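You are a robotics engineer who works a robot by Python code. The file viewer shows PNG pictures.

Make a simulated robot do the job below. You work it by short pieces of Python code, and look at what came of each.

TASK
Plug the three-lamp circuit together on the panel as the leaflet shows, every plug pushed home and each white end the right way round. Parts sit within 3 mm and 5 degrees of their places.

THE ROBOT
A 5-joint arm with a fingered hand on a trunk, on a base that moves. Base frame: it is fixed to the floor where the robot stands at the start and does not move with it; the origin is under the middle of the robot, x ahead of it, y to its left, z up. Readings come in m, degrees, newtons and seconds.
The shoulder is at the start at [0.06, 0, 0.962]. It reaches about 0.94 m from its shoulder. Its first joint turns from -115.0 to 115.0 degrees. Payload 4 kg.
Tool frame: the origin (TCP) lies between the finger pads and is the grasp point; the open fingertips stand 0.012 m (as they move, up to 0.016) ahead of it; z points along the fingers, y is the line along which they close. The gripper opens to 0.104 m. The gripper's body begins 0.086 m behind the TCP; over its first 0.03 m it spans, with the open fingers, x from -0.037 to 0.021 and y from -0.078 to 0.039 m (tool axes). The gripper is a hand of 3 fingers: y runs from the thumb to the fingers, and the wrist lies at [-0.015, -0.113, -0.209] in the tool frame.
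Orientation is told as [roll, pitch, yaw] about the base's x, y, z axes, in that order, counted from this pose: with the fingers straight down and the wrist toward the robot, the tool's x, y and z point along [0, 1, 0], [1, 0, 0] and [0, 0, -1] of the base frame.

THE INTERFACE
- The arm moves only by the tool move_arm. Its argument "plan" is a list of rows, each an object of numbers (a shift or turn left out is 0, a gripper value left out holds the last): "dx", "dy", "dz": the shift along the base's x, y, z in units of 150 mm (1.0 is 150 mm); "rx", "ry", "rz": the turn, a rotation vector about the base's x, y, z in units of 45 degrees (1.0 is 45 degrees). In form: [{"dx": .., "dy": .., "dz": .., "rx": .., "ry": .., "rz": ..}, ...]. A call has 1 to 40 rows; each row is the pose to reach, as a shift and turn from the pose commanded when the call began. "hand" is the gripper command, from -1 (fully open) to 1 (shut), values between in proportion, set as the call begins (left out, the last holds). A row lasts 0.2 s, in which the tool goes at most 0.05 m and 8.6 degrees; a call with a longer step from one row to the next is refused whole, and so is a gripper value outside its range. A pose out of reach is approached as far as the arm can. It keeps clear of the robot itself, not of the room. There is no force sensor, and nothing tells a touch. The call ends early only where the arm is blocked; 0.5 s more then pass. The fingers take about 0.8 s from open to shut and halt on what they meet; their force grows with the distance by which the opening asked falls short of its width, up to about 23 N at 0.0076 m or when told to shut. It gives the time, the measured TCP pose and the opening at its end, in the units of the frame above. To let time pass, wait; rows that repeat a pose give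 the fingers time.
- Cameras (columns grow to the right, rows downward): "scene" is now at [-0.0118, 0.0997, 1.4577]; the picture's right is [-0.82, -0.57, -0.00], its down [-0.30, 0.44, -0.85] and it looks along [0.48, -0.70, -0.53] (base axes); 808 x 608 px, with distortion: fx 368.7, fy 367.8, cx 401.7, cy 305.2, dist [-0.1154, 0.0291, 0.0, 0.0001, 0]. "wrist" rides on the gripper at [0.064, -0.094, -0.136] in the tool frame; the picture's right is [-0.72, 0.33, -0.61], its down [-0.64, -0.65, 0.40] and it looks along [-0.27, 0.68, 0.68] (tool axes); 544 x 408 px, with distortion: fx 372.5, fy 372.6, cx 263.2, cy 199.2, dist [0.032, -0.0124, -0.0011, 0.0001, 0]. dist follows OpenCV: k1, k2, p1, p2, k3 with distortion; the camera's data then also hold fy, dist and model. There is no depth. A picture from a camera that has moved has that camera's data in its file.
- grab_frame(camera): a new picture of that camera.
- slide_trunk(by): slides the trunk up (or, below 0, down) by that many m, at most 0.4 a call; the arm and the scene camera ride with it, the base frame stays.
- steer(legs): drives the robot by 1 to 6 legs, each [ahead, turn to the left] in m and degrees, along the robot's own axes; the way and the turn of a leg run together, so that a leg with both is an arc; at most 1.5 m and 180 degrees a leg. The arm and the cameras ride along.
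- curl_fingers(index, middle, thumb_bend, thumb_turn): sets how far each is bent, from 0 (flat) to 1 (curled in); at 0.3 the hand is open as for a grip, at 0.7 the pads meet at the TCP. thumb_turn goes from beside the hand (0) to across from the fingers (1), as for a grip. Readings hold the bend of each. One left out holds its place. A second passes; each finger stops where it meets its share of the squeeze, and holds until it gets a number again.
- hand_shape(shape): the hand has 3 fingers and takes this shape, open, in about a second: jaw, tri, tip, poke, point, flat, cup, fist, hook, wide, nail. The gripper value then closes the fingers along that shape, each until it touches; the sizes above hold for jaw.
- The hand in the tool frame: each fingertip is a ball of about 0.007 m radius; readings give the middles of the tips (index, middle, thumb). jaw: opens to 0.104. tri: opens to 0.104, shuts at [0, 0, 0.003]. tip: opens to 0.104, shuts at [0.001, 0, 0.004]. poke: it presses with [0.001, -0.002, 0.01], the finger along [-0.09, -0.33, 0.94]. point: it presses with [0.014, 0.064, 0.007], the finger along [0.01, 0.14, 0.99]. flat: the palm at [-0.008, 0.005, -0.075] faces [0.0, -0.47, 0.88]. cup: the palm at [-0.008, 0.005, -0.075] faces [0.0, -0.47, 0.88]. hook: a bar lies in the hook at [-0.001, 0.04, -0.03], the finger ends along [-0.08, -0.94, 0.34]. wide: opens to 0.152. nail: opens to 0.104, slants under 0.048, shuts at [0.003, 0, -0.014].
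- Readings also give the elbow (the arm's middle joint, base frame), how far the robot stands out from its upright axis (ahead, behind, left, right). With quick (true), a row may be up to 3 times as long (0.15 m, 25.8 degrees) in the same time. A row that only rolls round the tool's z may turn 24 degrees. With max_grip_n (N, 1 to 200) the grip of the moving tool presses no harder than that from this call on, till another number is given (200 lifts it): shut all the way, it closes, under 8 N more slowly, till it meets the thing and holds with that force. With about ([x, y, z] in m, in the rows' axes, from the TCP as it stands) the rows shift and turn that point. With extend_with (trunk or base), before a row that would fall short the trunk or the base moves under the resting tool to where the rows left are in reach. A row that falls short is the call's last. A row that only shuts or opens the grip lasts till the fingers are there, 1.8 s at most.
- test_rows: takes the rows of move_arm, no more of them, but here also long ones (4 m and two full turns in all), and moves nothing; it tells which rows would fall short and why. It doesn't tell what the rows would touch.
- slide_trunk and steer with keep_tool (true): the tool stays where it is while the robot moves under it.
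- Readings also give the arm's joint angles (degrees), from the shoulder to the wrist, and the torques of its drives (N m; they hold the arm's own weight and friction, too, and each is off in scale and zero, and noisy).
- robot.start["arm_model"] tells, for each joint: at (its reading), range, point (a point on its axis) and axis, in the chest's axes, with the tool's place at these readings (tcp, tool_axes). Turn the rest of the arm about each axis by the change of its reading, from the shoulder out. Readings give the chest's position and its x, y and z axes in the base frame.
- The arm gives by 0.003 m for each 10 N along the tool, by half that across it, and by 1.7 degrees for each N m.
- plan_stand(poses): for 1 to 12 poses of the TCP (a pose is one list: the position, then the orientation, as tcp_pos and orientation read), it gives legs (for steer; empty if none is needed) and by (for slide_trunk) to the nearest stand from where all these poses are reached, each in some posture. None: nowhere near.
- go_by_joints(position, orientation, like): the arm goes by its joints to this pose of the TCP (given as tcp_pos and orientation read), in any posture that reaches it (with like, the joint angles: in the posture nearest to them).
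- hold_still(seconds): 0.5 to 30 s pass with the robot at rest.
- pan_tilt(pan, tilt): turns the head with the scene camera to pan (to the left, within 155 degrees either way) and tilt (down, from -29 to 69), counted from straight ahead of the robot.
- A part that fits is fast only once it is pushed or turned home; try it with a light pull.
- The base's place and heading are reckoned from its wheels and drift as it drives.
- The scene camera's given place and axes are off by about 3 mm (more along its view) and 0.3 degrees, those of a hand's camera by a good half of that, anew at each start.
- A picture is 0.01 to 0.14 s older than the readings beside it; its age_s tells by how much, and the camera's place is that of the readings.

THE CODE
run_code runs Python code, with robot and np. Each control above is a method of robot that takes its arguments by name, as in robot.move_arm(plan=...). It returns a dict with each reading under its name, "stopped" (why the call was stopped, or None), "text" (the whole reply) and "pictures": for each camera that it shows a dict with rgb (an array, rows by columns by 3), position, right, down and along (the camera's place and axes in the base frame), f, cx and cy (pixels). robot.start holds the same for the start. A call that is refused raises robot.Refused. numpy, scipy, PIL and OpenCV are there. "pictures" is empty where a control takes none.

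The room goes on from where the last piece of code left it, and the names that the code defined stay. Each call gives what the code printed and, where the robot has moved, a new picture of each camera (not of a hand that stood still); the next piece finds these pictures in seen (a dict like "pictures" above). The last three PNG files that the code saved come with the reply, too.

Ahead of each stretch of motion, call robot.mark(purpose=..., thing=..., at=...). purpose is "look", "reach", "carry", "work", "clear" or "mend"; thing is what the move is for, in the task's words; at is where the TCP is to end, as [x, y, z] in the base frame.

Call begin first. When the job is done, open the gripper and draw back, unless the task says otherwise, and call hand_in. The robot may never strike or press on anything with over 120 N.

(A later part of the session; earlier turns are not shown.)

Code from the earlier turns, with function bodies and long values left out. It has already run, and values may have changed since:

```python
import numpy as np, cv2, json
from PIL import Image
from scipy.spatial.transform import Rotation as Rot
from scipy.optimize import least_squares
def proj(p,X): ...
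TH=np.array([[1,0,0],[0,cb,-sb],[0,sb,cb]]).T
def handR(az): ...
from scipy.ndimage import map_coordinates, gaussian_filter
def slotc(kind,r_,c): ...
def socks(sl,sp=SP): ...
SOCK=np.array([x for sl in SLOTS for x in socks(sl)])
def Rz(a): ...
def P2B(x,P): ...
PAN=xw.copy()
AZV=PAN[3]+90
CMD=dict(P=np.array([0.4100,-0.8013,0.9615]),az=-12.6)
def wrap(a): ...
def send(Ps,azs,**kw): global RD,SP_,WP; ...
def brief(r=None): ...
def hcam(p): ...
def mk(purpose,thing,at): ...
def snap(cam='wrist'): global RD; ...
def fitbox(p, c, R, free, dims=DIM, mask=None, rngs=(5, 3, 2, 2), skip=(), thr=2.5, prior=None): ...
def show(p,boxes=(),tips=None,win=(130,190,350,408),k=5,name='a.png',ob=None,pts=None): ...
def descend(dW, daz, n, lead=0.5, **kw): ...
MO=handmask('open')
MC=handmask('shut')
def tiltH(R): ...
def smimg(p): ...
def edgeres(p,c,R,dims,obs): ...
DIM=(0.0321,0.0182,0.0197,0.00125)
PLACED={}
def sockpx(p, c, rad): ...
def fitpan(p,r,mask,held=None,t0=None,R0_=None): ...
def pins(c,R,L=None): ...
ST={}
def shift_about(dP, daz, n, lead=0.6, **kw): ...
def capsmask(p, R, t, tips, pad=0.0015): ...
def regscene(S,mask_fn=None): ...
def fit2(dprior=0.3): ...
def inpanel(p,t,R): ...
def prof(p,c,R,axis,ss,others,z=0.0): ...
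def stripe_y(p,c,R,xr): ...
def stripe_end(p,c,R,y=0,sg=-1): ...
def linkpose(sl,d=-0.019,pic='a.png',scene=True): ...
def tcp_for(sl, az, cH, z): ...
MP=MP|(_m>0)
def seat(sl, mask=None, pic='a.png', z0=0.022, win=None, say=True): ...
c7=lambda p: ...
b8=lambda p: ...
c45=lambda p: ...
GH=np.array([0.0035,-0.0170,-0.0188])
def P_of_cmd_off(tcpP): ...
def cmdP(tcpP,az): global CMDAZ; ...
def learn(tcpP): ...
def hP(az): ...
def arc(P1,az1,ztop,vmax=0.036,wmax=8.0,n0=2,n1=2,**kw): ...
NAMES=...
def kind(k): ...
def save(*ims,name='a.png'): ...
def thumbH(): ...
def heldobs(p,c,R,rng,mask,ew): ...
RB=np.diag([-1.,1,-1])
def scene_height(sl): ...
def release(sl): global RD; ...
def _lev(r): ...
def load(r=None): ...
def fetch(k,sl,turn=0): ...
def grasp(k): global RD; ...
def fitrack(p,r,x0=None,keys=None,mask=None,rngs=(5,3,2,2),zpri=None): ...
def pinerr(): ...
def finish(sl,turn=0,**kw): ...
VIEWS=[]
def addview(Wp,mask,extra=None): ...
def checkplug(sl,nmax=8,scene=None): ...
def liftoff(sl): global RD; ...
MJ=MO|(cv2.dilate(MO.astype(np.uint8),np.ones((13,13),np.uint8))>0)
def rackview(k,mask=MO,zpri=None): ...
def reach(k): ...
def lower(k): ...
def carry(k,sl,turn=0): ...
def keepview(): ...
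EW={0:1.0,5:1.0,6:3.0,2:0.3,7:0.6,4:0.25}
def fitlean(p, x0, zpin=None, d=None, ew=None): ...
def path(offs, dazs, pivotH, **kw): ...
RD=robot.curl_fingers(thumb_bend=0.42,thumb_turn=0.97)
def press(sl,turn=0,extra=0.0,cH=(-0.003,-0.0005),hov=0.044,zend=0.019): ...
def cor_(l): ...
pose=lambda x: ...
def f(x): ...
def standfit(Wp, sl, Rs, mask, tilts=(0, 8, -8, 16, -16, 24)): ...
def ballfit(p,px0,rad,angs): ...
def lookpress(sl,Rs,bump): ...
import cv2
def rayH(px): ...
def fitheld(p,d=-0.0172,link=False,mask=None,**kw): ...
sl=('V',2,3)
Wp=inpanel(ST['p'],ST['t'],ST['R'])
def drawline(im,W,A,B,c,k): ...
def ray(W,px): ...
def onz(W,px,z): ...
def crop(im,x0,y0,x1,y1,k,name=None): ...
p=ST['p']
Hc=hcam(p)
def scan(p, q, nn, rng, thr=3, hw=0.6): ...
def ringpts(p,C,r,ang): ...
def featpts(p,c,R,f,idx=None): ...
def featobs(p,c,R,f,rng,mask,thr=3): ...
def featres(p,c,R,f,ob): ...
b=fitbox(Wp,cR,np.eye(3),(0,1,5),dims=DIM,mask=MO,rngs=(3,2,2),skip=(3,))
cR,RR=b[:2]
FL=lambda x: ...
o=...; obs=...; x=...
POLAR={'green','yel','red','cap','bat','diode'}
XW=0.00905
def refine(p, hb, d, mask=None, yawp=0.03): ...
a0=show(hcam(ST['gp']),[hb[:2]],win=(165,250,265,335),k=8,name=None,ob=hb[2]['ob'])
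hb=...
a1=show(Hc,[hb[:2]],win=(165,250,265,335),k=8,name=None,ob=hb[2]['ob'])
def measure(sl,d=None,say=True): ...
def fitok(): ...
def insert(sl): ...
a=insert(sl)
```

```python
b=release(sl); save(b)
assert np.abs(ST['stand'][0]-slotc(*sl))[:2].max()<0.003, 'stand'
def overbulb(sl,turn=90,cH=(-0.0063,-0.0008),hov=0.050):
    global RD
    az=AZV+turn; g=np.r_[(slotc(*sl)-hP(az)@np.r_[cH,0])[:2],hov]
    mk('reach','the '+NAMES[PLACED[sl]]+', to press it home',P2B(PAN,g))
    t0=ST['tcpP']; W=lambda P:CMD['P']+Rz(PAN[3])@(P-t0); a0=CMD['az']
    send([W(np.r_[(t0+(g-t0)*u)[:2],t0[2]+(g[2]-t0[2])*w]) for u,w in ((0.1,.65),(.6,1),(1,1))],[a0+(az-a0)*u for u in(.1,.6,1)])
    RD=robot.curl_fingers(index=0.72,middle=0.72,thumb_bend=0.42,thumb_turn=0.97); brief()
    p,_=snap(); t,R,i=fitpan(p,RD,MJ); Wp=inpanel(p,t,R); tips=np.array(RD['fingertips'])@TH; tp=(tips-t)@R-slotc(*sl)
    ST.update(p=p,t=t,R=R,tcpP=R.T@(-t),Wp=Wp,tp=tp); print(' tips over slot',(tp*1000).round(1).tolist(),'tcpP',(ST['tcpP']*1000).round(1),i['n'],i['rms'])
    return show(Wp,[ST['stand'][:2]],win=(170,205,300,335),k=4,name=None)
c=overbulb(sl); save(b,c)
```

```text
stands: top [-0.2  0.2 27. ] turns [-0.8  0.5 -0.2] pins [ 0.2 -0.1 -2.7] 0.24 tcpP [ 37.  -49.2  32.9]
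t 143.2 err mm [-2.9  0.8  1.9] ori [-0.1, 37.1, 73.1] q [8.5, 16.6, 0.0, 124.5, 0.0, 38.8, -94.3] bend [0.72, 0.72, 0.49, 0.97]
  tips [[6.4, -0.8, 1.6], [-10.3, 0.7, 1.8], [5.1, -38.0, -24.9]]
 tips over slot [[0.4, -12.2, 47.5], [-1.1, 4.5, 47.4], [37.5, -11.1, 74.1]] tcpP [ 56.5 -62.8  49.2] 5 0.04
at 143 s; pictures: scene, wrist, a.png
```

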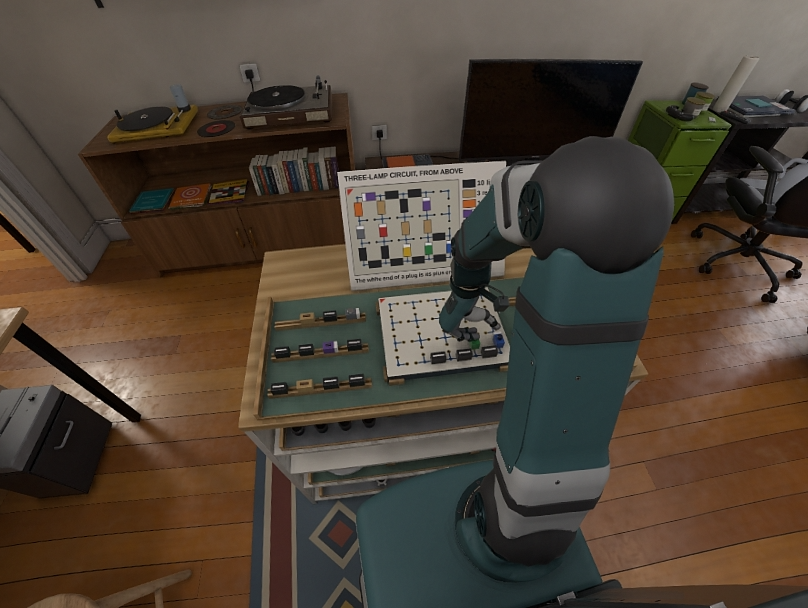

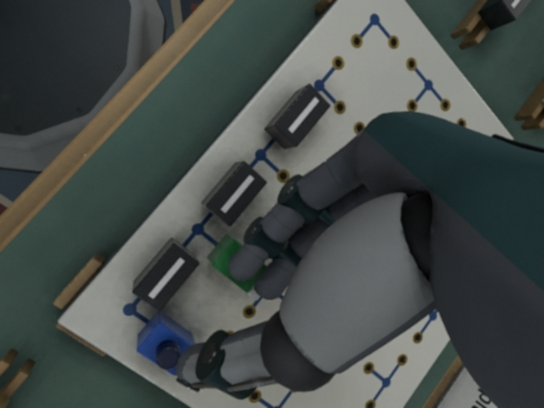

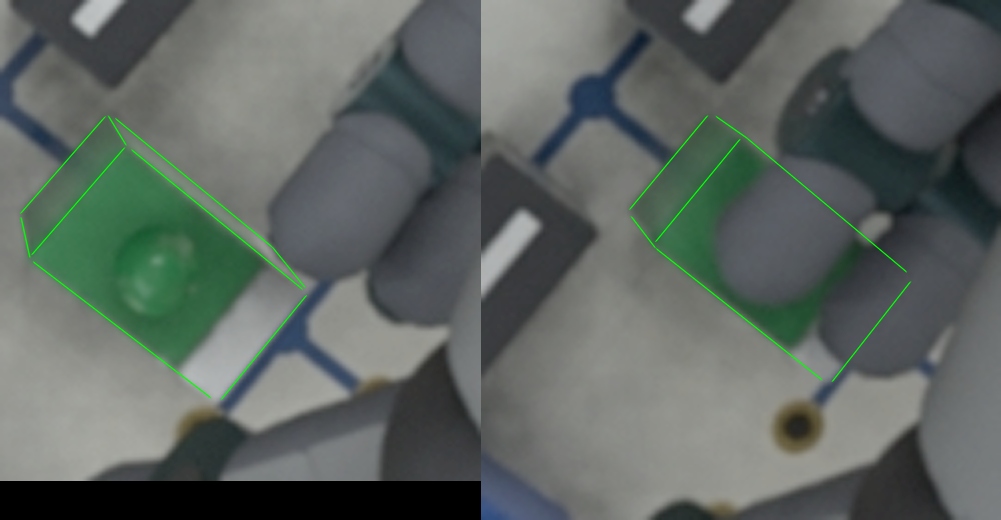

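```python
def lookbulb(sl):
    p,_=snap(); t,R,i=fitpan(p,RD,MJ); Wp=inpanel(p,t,R); tips=np.array(RD['fingertips'])@TH; tp=(tips-t)@R-slotc(*sl)
    ST.update(p=p,t=t,R=R,tcpP=R.T@(-t),Wp=Wp,tp=tp); gap=np.linalg.norm(tp[0]-tp[1])/2
    z=max(tp[:2,2].mean()-max(np.sqrt(max(.0118**2-gap**2,0))+.004,.0067),0.0197); Rs=ST['Rs']
    def pose(x):
        Rr=Rs@Rot.from_euler('xy',x[:2],degrees=True).as_matrix(); return slotc(*sl)+np.r_[x[2:4]*1e-3,z-0.0277]+Rr@[0,0,0.0277],Rr
    x=np.zeros(4)
    for rng in (4,2.5,2):
        ob=heldobs(Wp,*pose(x),rng,MP,{0:1,5:1,6:2}); x=least_squares(lambda x:np.r_[edgeres(Wp,*pose(x),DIM,ob),x[2:]*1.5,x[1]*.5],x,loss='soft_l1',f_scale=.4).x
    c,Rr=pose(x); print(' lean,play',x.round(1),'top',((c-slotc(*sl))*1000).round(1),'tips',(tp[:2]*1000).round(1).tolist(),'tcpP',(ST['tcpP']*1000).round(1),'tq',np.array(RD['joint torques'])[[0,1,3,5]],load().round(0),i['n'])
    ST['lean']=x
    return show(Wp,[(c,Rr)],win=(180,215,290,325),k=5,name=None)
mk('work','press the green lamp home',P2B(PAN,ST['tcpP']+[0,0,-0.018]))
path([(0.1,0.2,-4),(0.1,0.3,-8),(0,-0.3,-11.5),(-0.2,-1.2,-15)],[0]*4,[0,0,0]); brief()
save(lookbulb(sl))
```

```text
t 144.5 err mm [-3.3  1.9  4.3] ori [-0.2, 37.1, 73.0] q [8.5, 18.0, 0.0, 125.2, 0.0, 36.6, -94.3] bend [0.72, 0.72, 0.48, 0.97]
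  tips [[6.2, 0.8, 2.5], [-11.0, 3.1, 1.3], [5.1, -38.0, -24.9]]
 lean,play [-2.6  0.  -0.2 -0. ] top [-1.5 -0.  23. ] tips [[-1.7, -14.0, 34.5], [-4.0, 3.2, 35.6]] tcpP [ 56.1 -64.8  36.9] tq [ 0.46 -8.78 -3.42  0.04] [1. 2.] 7
at 144 s; pictures: scene, wrist, a.png
```

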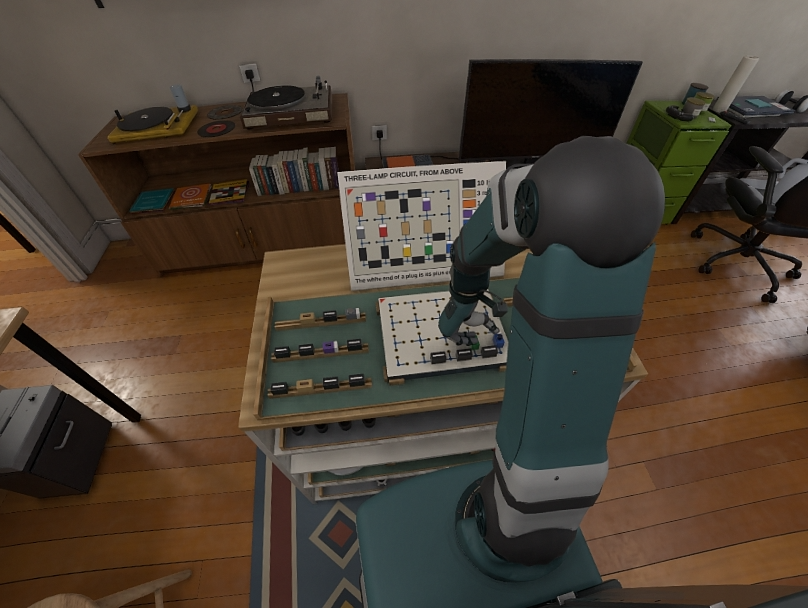

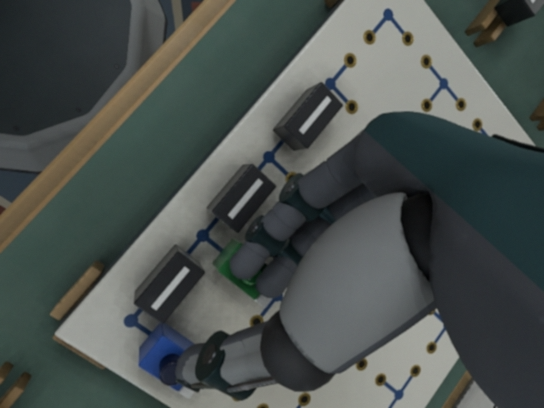

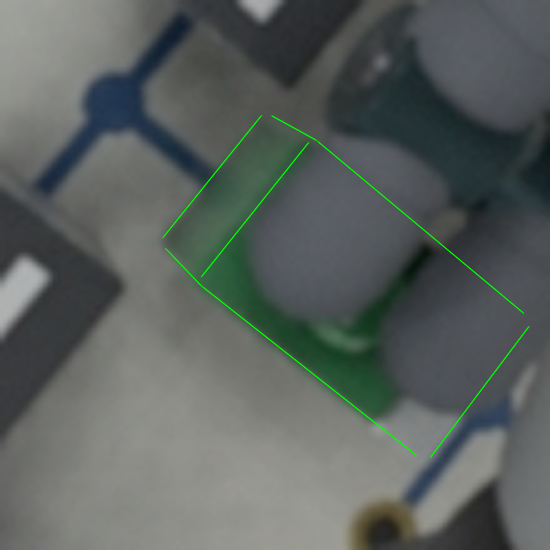

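```python
path([(1.6,0.6,-1.5),(2.8,0.6,-5),(3.2,0.0,-8)],[0]*3,[0,0,0]); brief()
save(lookbulb(sl))
```

```text
t 145.6 err mm [-2.   1.8  5.8] ori [-0.5, 37.0, 72.9] q [8.8, 18.8, 0.0, 125.4, 0.0, 35.5, -94.6] bend [0.73, 0.73, 0.49, 0.97]
  tips [[5.2, 0.1, 0.4], [-10.6, 1.3, -0.9], [5.1, -38.0, -24.9]]
 lean,play [2.1 0.4 0.1 0. ] top [ 1.1  0.2 19.7] tips [[0.7, -12.5, 30.2], [-0.5, 3.3, 31.7]] tcpP [ 57.8 -64.3  30.7] tq [ 1.38 -5.63 -1.82 -0.01] [ 1. 11.] 7
at 146 s; pictures: scene, wrist, a.png
```

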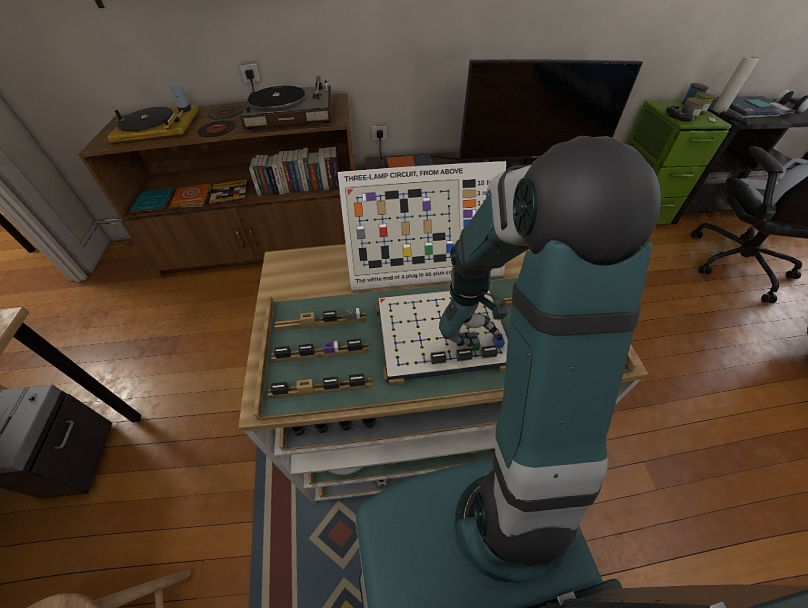

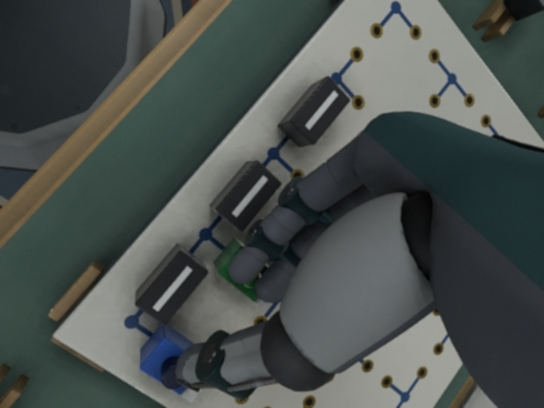

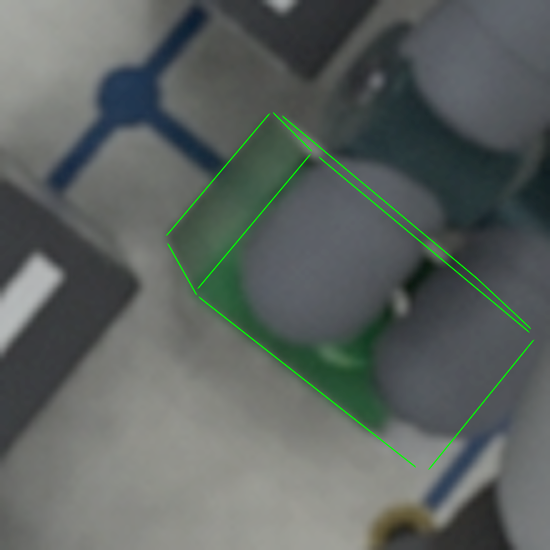

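```python
path([(-0.6,-0.4,-3),(-1.2,-0.9,-5.5)],[0]*2,[0,0,0]); brief()
save(lookbulb(sl)); b=seat(sl,pic=None)
```

```text
t 146.5 err mm [-1.3  3.7  9.9] ori [-0.6, 37.1, 72.7] q [8.5, 19.0, 0.0, 125.5, 0.0, 35.0, -94.2] bend [0.73, 0.74, 0.48, 0.97]
  tips [[5.0, -1.2, -0.9], [-10.6, 1.7, -2.0], [5.1, -38.0, -24.9]]
 lean,play [-1.   0.  -0.1 -0.1] top [-0.6 -0.  19.7] tips [[0.2, -12.7, 29.7], [-2.7, 2.9, 31.0]] tcpP [ 56.  -64.7  28.9] tq [ 0.85 -2.5   0.66  0.11] [ 2. 19.] 7
top z 19.6 n 18 0.12 tcpP [ 56.  -64.7  29. ] tips over slot [[0.1, -12.7, 29.8], [-2.8, 2.9, 31.0]] tq [ 0.85 -2.5   0.66  0.11]
at 146 s; pictures: scene, wrist, a.png
```

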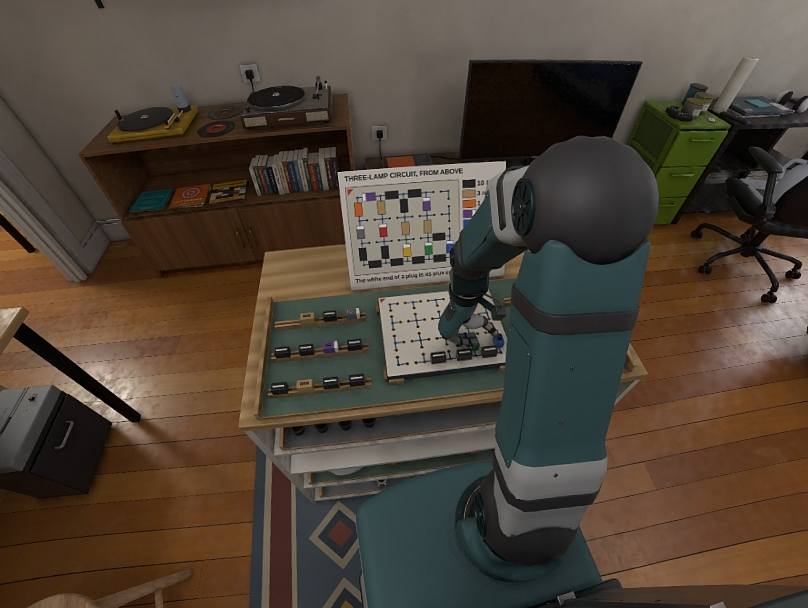

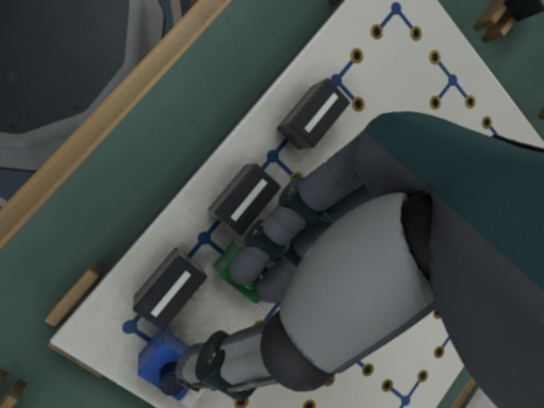

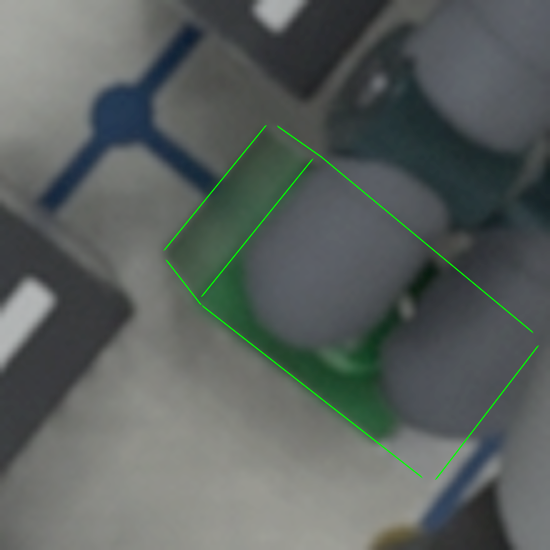

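```python
liftoff(sl)
k=('R',1,0); sl=('V',2,2); print(kind(k)); GH[0]=0.007
a=reach(k); save(a)
assert np.abs(ST['rk'][2]['x'][:2]).max()<0.003 and abs(ST['rk'][0][2]-0.017)<0.004
b=lower(k); save(a,b)
```

```text
yel
t 151.9 err mm [-4.1  1.8  1.7] ori [0.2, 37.3, -20.0] q [31.5, 37.0, 0.0, 95.0, 0.0, 48.2, -24.1] bend [0.78, 0.77, 0.51, 0.97]
  tips [[5.3, -1.5, -13.6], [-9.2, 1.7, -10.7], [5.1, -38.0, -24.9]]
 rack fit [ 0.9 -0.7  1.  -0. ] 182 6 0.09 | plug [  6.3 -18.7  18. ] own shift [ 0.1 -0. ] lean [-0.3  0.2  3.3] 88 0.12
t 153.2 err mm [-3.9  1.5  0.4] ori [0.1, 37.3, -19.8] q [31.6, 40.8, 0.0, 95.7, 0.0, 43.8, -24.3] bend [0.78, 0.77, 0.35, 0.97]
  tips [[5.3, -1.5, -13.6], [-9.2, 1.7, -10.7], [4.5, -42.1, -26.5]]
 rack fit [ 0.8 -1.7  1.5 -0.2] 154 4 0.18 | due [  7.1 -18.1 -19.7] seen [  6.6 -18.1 -19.7] lean [-0.5 -0.8  3. ] load [ 0. -2.]
at 153 s; pictures: scene, wrist, a.png
```

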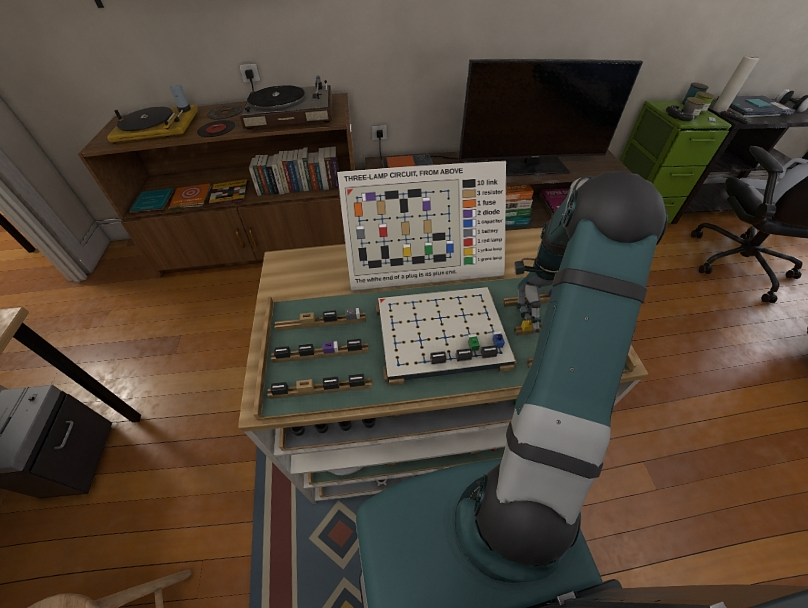

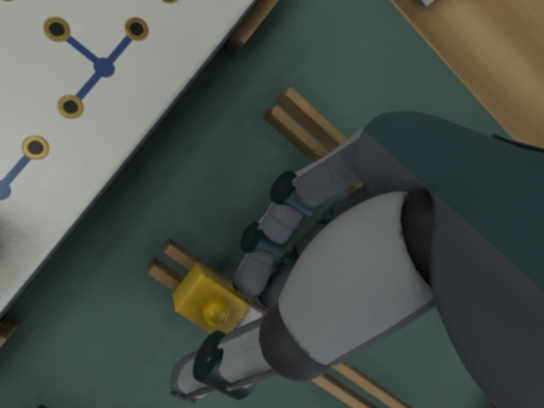

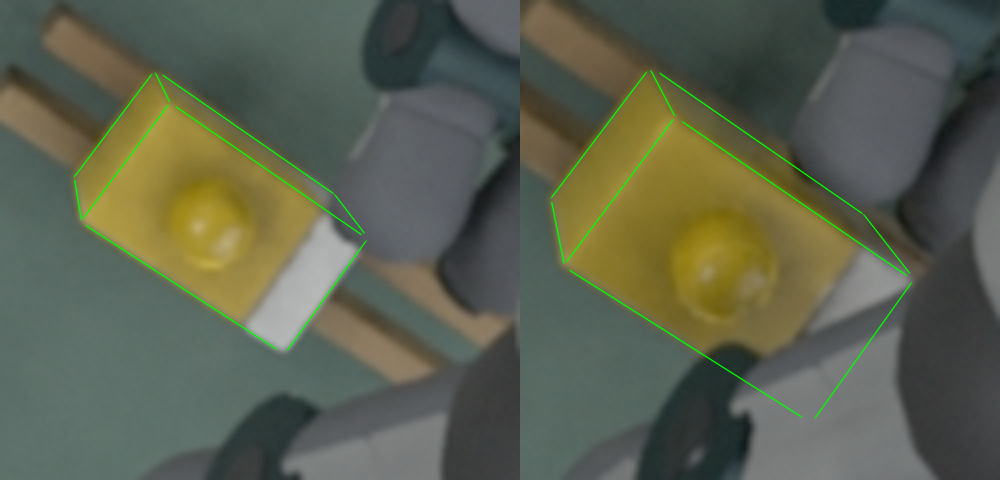

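```python
def take(k,sl,turn):
    c=grasp(k); save(c)
    assert -34.6<thumbH()[1]<-29.5,'thumb'
    ST['d']=ST['due'][2]+0.0025
    carry(k,sl,turn); a=measure(sl); learn(ST['tcpP']); keepview(); save(c,a)
take(k,sl,90)
print(checkplug(('V',2,4)),checkplug(('V',2,3)))
```

```text
t 154.5 err mm [-4.   0.6  2.2] ori [0.1, 37.3, -19.8] q [31.6, 40.8, 0.0, 95.6, 0.0, 43.8, -24.3] bend [0.78, 0.77, 0.33, 0.98]
  tips [[4.9, -1.3, -13.1], [-9.2, 1.7, -10.7], [3.2, -34.9, -19.9]]
t 155.0 err mm [-4.1  0.7  1.9] ori [0.1, 37.3, -19.8] q [31.6, 40.8, 0.0, 95.6, 0.0, 43.8, -24.3] bend [0.78, 0.77, 0.33, 0.98]
  tips [[4.2, -1.8, -14.2], [-9.2, 1.7, -10.7], [3.2, -34.9, -19.9]]
t 155.5 err mm [-4.1  0.7  1.9] ori [0.1, 37.3, -19.8] q [31.6, 40.8, 0.0, 95.6, 0.0, 43.8, -24.3] bend [0.78, 0.77, 0.33, 0.98]
  tips [[4.2, -1.8, -14.2], [-9.2, 1.7, -10.7], [3.2, -34.9, -19.9]]
t 156.0 err mm [-4.1  0.7  1.9] ori [0.1, 37.3, -19.8] q [31.6, 40.8, 0.0, 95.6, 0.0, 43.8, -24.3] bend [0.78, 0.77, 0.33, 0.98]
  tips [[4.2, -1.8, -14.2], [-9.2, 1.7, -10.7], [3.2, -34.9, -19.9]]
 in rack: held [  7.3 -17.7 -19.7] lean [-0.2 -0.6  2.8] [-0.1, 0.0, -0.1, -0.2, -0.4, 0.9]
Traceback (most recent call last):
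  File "code110", line 6, in <module>
    take(k,sl,90)
    ~~~~^^^^^^^^^
  File "code110", line 3, in take
    assert -34.6<thumbH()[1]<-29.5,'thumb'
           ^^^^^^^^^^^^^^^^^^^^^^^
AssertionError: thumb
at 156 s; pictures: scene, wrist, a.png
```

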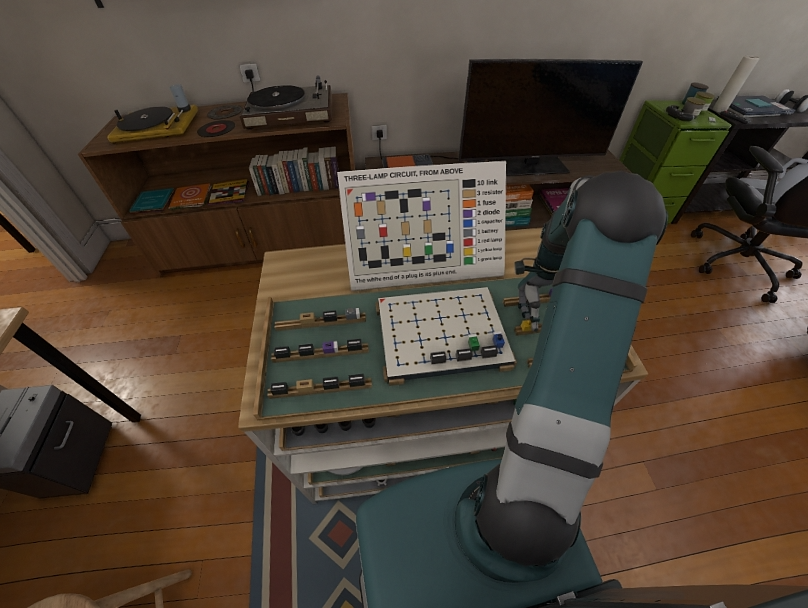

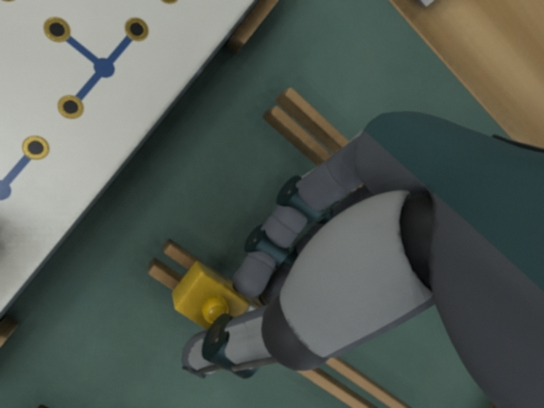

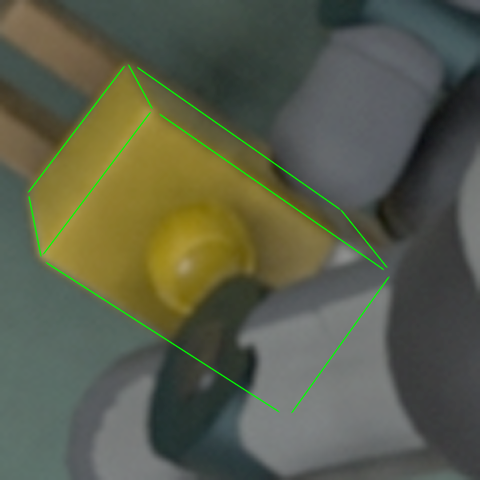

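```python
p0=ST['gp']
RD=robot.curl_fingers(thumb_bend=0.57,thumb_turn=0.97); brief()
p,_=snap(); hb=fitheld(p,d=ST['due'][2]); print((hb[0]*1000).round(1),tiltH(hb[1]),hb[2]['per'])
save(show(hcam(p0),[],win=(165,245,305,395),k=4,name=None),show(hcam(p),[hb[:2]],win=(165,245,305,395),k=4,name=None))
```

```text
t 156.8 err mm [-4.   0.8  1.8] ori [0.1, 37.3, -19.8] q [31.6, 40.8, 0.0, 95.7, 0.0, 43.8, -24.3] bend [0.78, 0.77, 0.33, 0.98]
  tips [[5.4, -1.2, -11.5], [-9.2, 1.7, -10.7], [2.9, -35.0, -20.4]]
[  7.  -17.9 -19.7] [-0.2 -0.6  4.6] {0: -0.0, 5: -0.0, 6: -0.0, 2: -0.2, 7: -0.4, 4: 0.8}
at 157 s; pictures: scene, wrist, a.png
```

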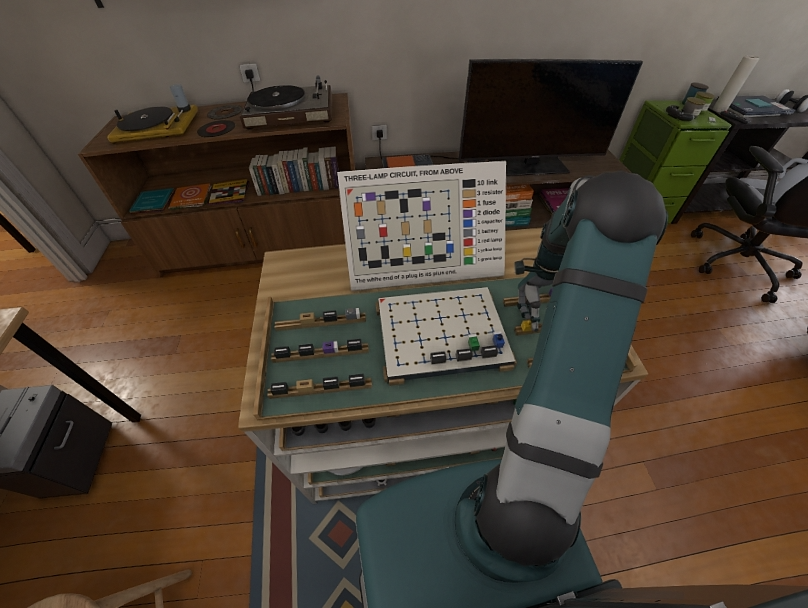

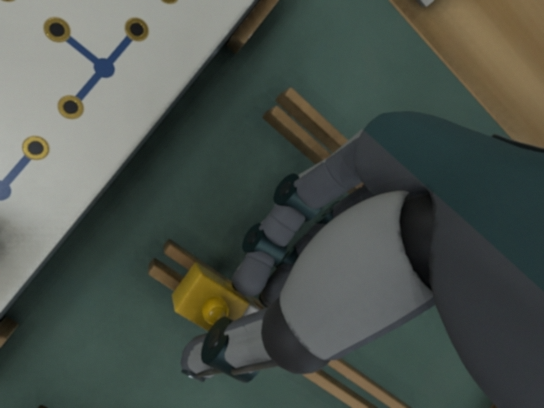

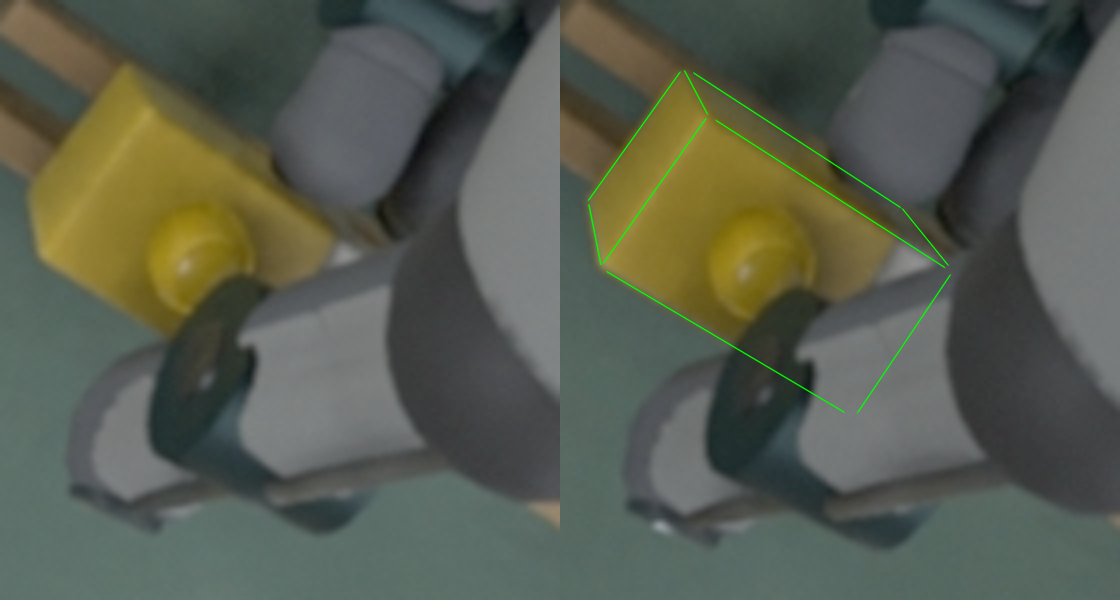

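```python
vs=[v for v in VIEWS if (v[1]&MC).sum()==MC.sum()]
print(len(vs))
ims=[show(v[0],[],win=(165,180,375,400),k=2.6,name=None) for v in (vs[-3],vs[-1])]+[show(hcam(p),[],win=(165,180,375,400),k=2.6,name=None)]
save(*ims); print(RD['text'])
```

```text
3
clock: 156.8
tcp_pos: [0.5, -0.7939, 0.8127]
orientation: [0.1, 37.3, -19.8]
grip_width: 0.0199
shape: fingers
bend: [0.78, 0.77, 0.33, 0.98]
fingertips: [[0.0054, -0.0079, -0.0085], [-0.0092, -0.0051, -0.0096], [0.0029, -0.0402, 0.0048]]
joint angles: [31.6, 40.8, 0.0, 95.7, 0.0, 43.8, -24.3]
joint torques: [0.17, -17.72, 0.16, -6.03, 0.29, 0.35, 0.11]
elbow: [0.3343, -0.6312, 1.276]
trunk travel left (down, up): [-0.555, 0.435]
robot x, y, heading: [0.1011, -0.4452, -12.6]
stands out: [0.563, 0.286, 0.326, 0.329]
chest position: [0.0985, -0.4446, 1.0472]
chest axes: [[0.9758, -0.2187, 0.0], [0.2187, 0.9758, 0.0], [0.0, 0.0, 1.0]]
head pan, tilt: [-11.9, 50.1]
at 157 s; pictures: a.png
```

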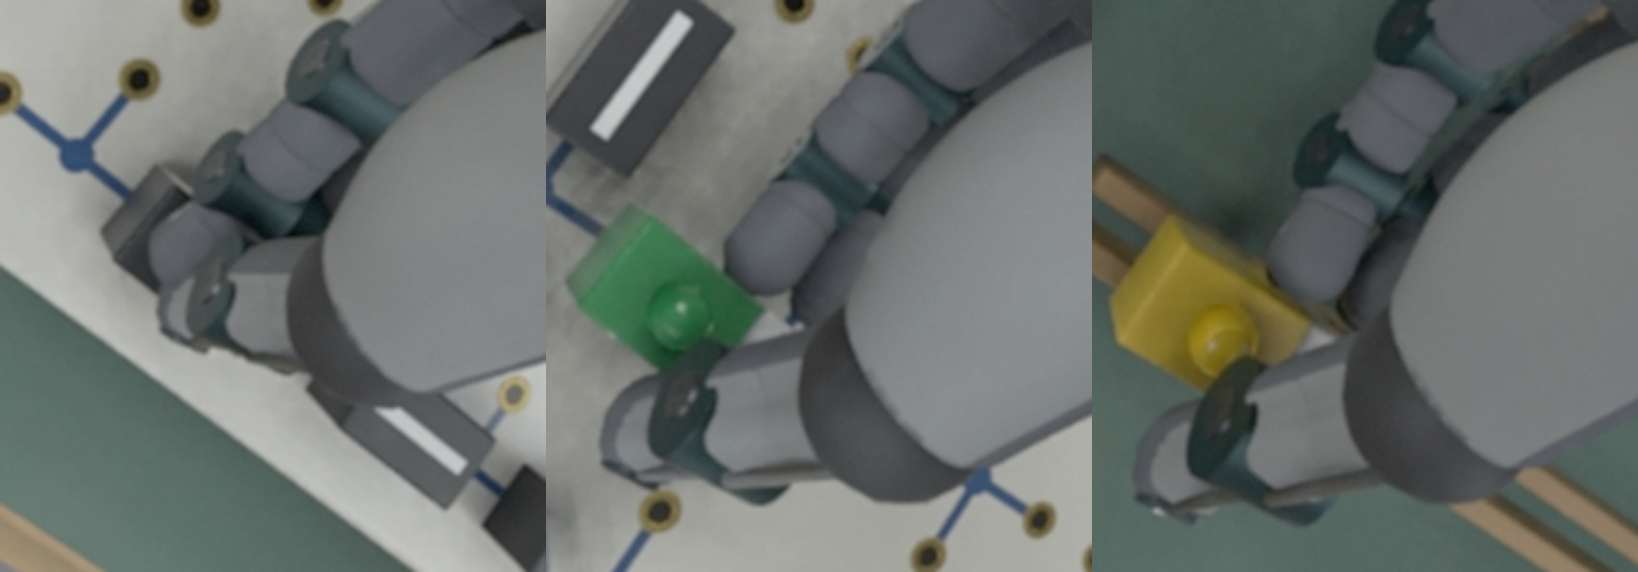

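```python
ims=[]
for n in ['W10','W12','W14','W16','W18','W19']:
    w=globals()[n]
    try:
        im=show(w,[],win=(165,150,345,400),k=2.2,name=None); cv2.putText(im,n,(5,20),0,.7,(255,0,0),2); ims.append(im)
    except Exception as e: print(n,e)
ims.append(show(hcam(p),[],win=(165,150,345,400),k=2.2,name=None)); ims.append(show(vs[-1][0],[],win=(165,150,345,400),k=2.2,name=None))
while len(ims)<8: ims.append(ims[-1]*0)
Image.fromarray(np.vstack([np.hstack(ims[:4]),np.hstack(ims[4:8])])).save('a.png')
```

```text
at 157 s; pictures: a.png
```

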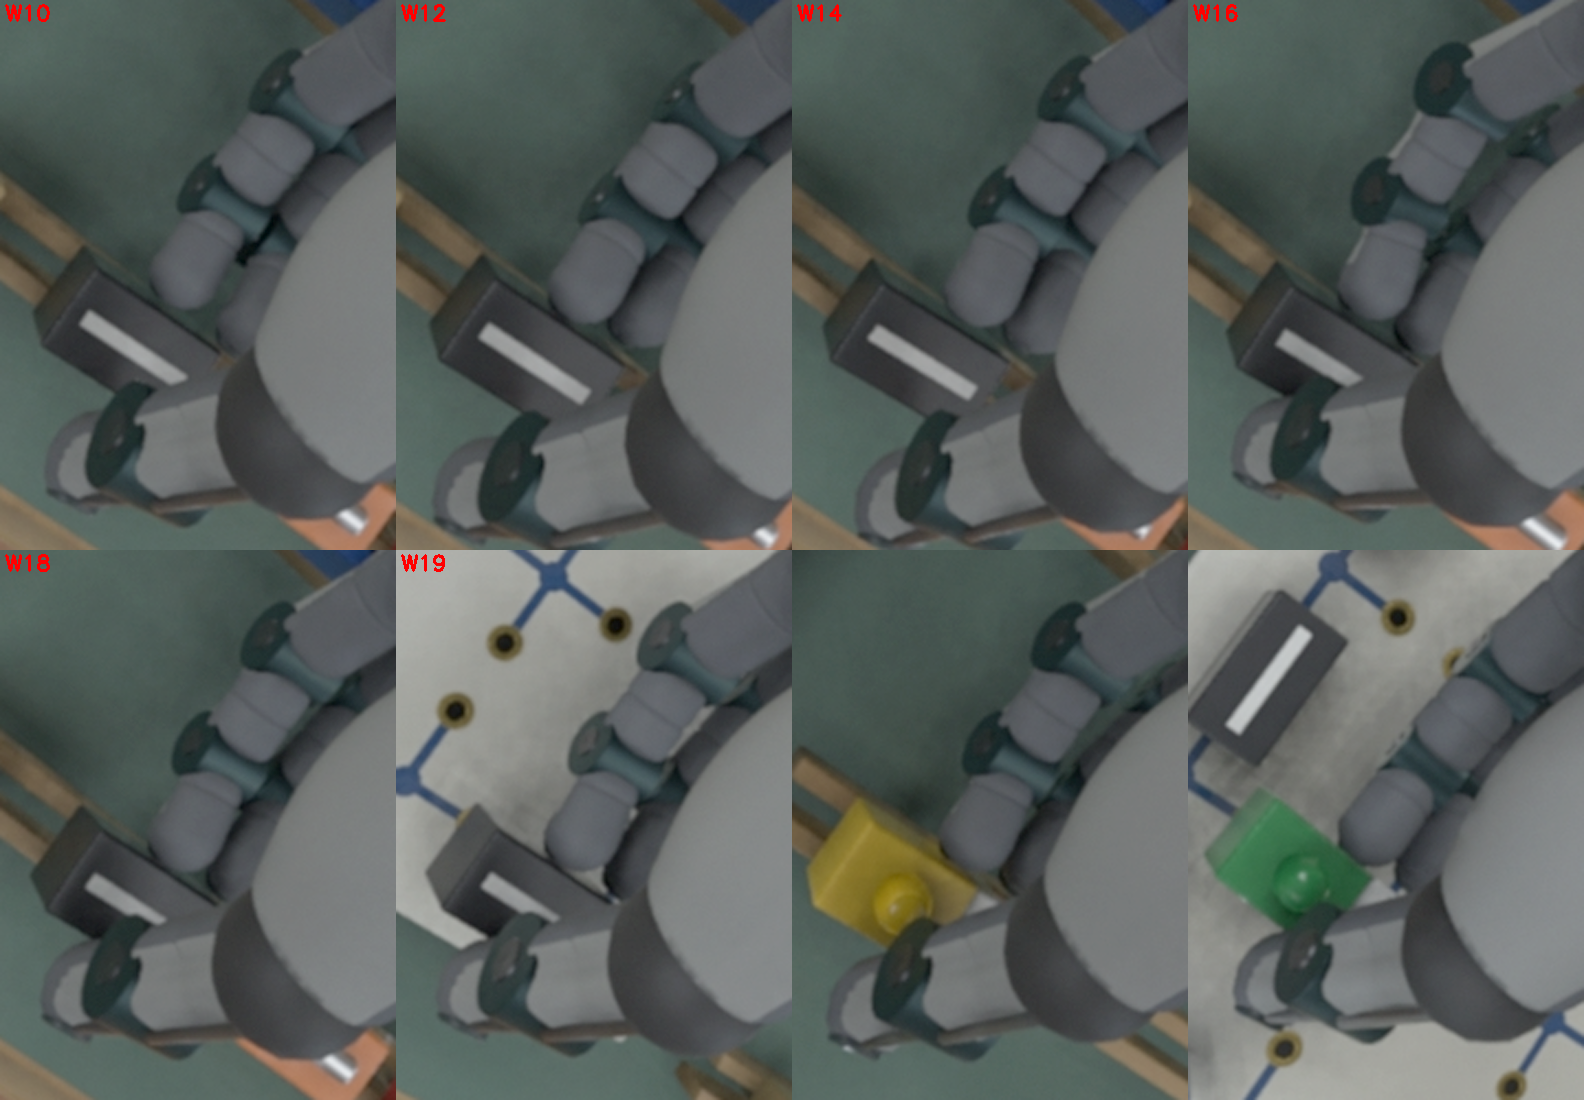

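```python
ST['hb']=hb; ST['d']=ST['due'][2]+0.0028; ST['kind']=kind(k)
mk('carry','yellow lamp to its place on the panel',P2B(PAN,slotc(*sl)+[-0.017,0.008,0.012]))
descend(np.array([0,0,0.018]),0,2); brief()
p,_=snap(); h1=refine(p,fitheld(p,d=ST['d']),ST['d']); print((h1[0]*1000).round(1),tiltH(h1[1]),h1[2]['per'])
a=show(hcam(p),[h1[:2]],win=(165,245,285,365),k=4,name=None,ob=h1[2]['ob']); save(a)
```

```text
t 157.7 err mm [-3.3  1.2  2.3] ori [0.1, 37.3, -19.8] q [31.7, 38.8, 0.0, 95.6, 0.0, 45.8, -24.4] bend [0.78, 0.77, 0.33, 0.98]
  tips [[5.4, -1.2, -11.5], [-9.2, 1.7, -10.7], [2.9, -35.0, -20.4]]
[  7.9 -13.6 -16.9] [12.8  0.4  4. ] {0: 0.1, 5: -0.1, 6: 0.1, 2: -0.4, 7: -1.1, 'w': (0, None)}
at 158 s; pictures: scene, wrist, a.png
```

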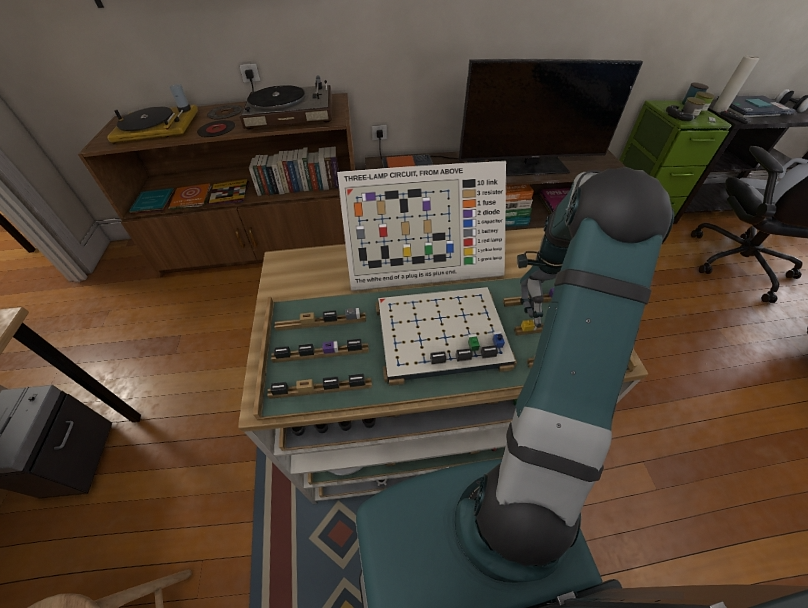

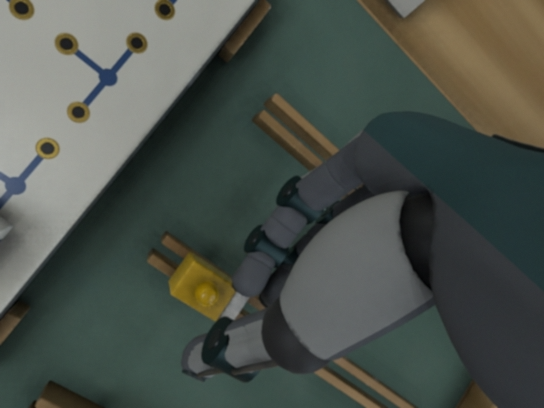

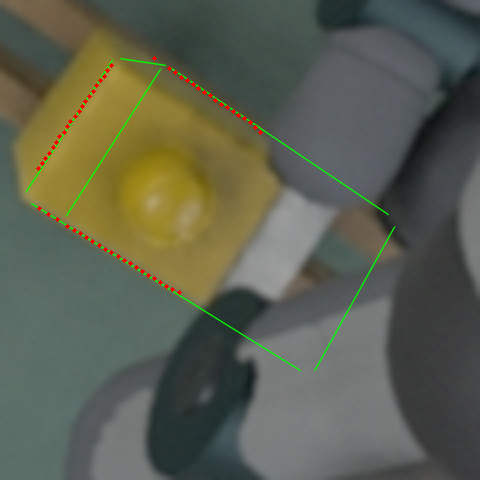

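```python
mk('mend','yellow lamp: the grip missed, open to grip anew',P2B(PAN,ST['tcpP']+[0,0,0.018]))
RD=robot.curl_fingers(thumb_bend=0.40,thumb_turn=0.97); brief()
p,t,R,i,b=rackview(k); print(i['x'].round(1),(b[0]*1000).round(1),(b[2]['x'][:2]*1000).round(1),tiltH(b[1]))
save(show(hcam(p),[b[:2]],win=(150,180,375,408),k=3.5,name=None))
```

```text
t 158.6 err mm [-4.5  1.3  0.7] ori [0.1, 37.3, -19.8] q [31.7, 38.8, 0.0, 95.7, 0.0, 45.8, -24.3] bend [0.78, 0.77, 0.33, 0.96]
  tips [[5.4, -1.2, -11.5], [-9.2, 1.7, -10.7], [4.8, -41.1, -24.7]]
[ 0.9 -1.7  1.7 -0.3] [  7.6 -17.4  -1.2] [0.1 0.1] [-0.3  0.1  4.6]
at 159 s; pictures: scene, wrist, a.png
```

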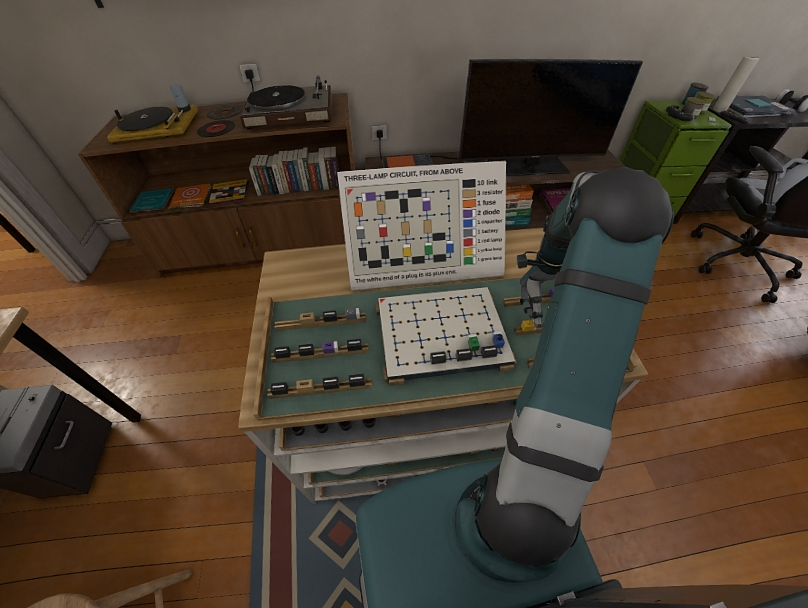

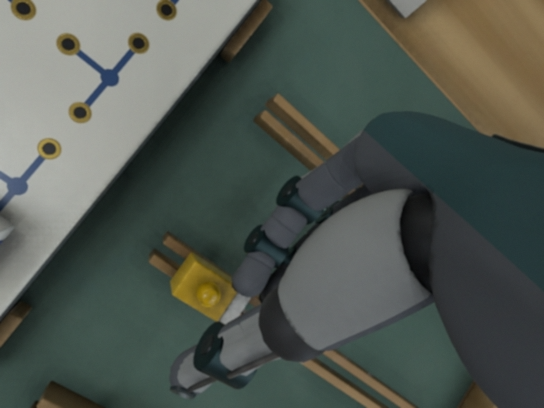

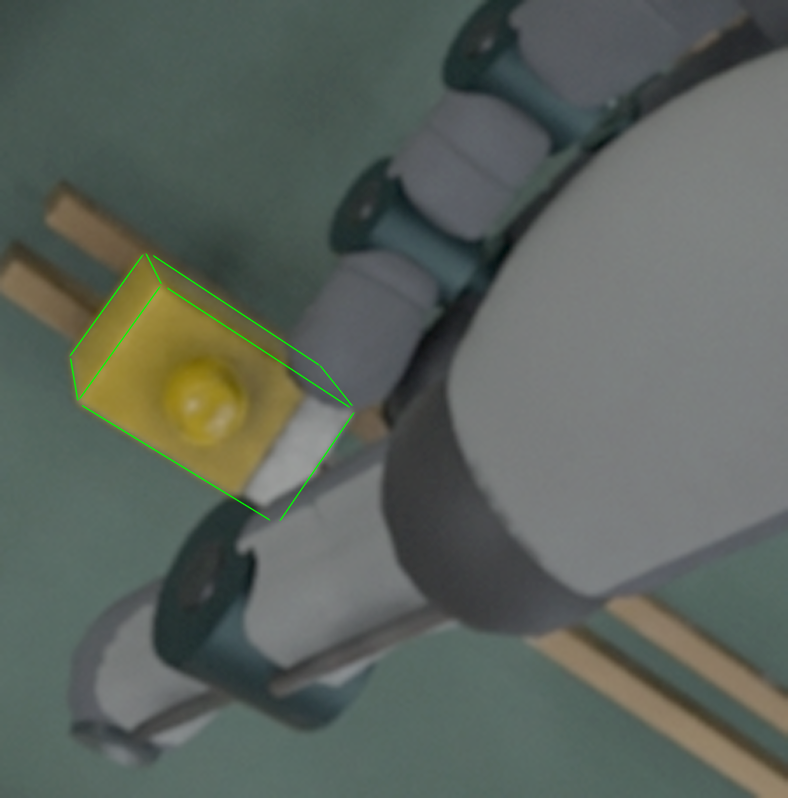

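```python
descend(np.array([0,0,0.030]),0,2,max_grip_n=200)
send([CMD['P']+[0,0,0.0005]]*6,[CMD['az']]*6,hand=1); brief()
RD=robot.curl_fingers(index=0.785,middle=0.775,thumb_bend=0.42,thumb_turn=0.97); brief()
p,t,R,i,b=rackview(k); print(i['x'].round(1),(b[0]*1000).round(1),(b[2]['x'][:2]*1000).round(1),tiltH(b[1]))
save(show(hcam(p),[b[:2]],win=(150,180,375,408),k=3.5,name=None))
```

```text
t 161.1 err mm [-4.3  0.1  1.2] ori [0.1, 37.1, -19.9] q [31.7, 35.8, 0.0, 95.2, 0.0, 49.2, -24.3] bend [0.7, 0.71, 0.7, 1.0]
  tips [[5.2, 0.8, 5.6], [-11.1, 0.4, 5.7], [-0.3, -10.0, -2.4]]
t 162.4 err mm [-4.3  0.1  1.2] ori [0.1, 37.1, -19.9] q [31.7, 35.8, 0.0, 95.2, 0.0, 49.2, -24.3] bend [0.73, 0.77, 0.45, 0.99]
  tips [[5.3, -0.1, 0.2], [-10.5, 0.7, -11.0], [5.6, -37.2, -24.6]]
[-0.2 -0.8  0.2 -0.2] [  7.5 -17.2  28.3] [ 0.1 -0.1] [-0.1  0.1  4.9]
at 162 s; pictures: scene, wrist, a.png
```

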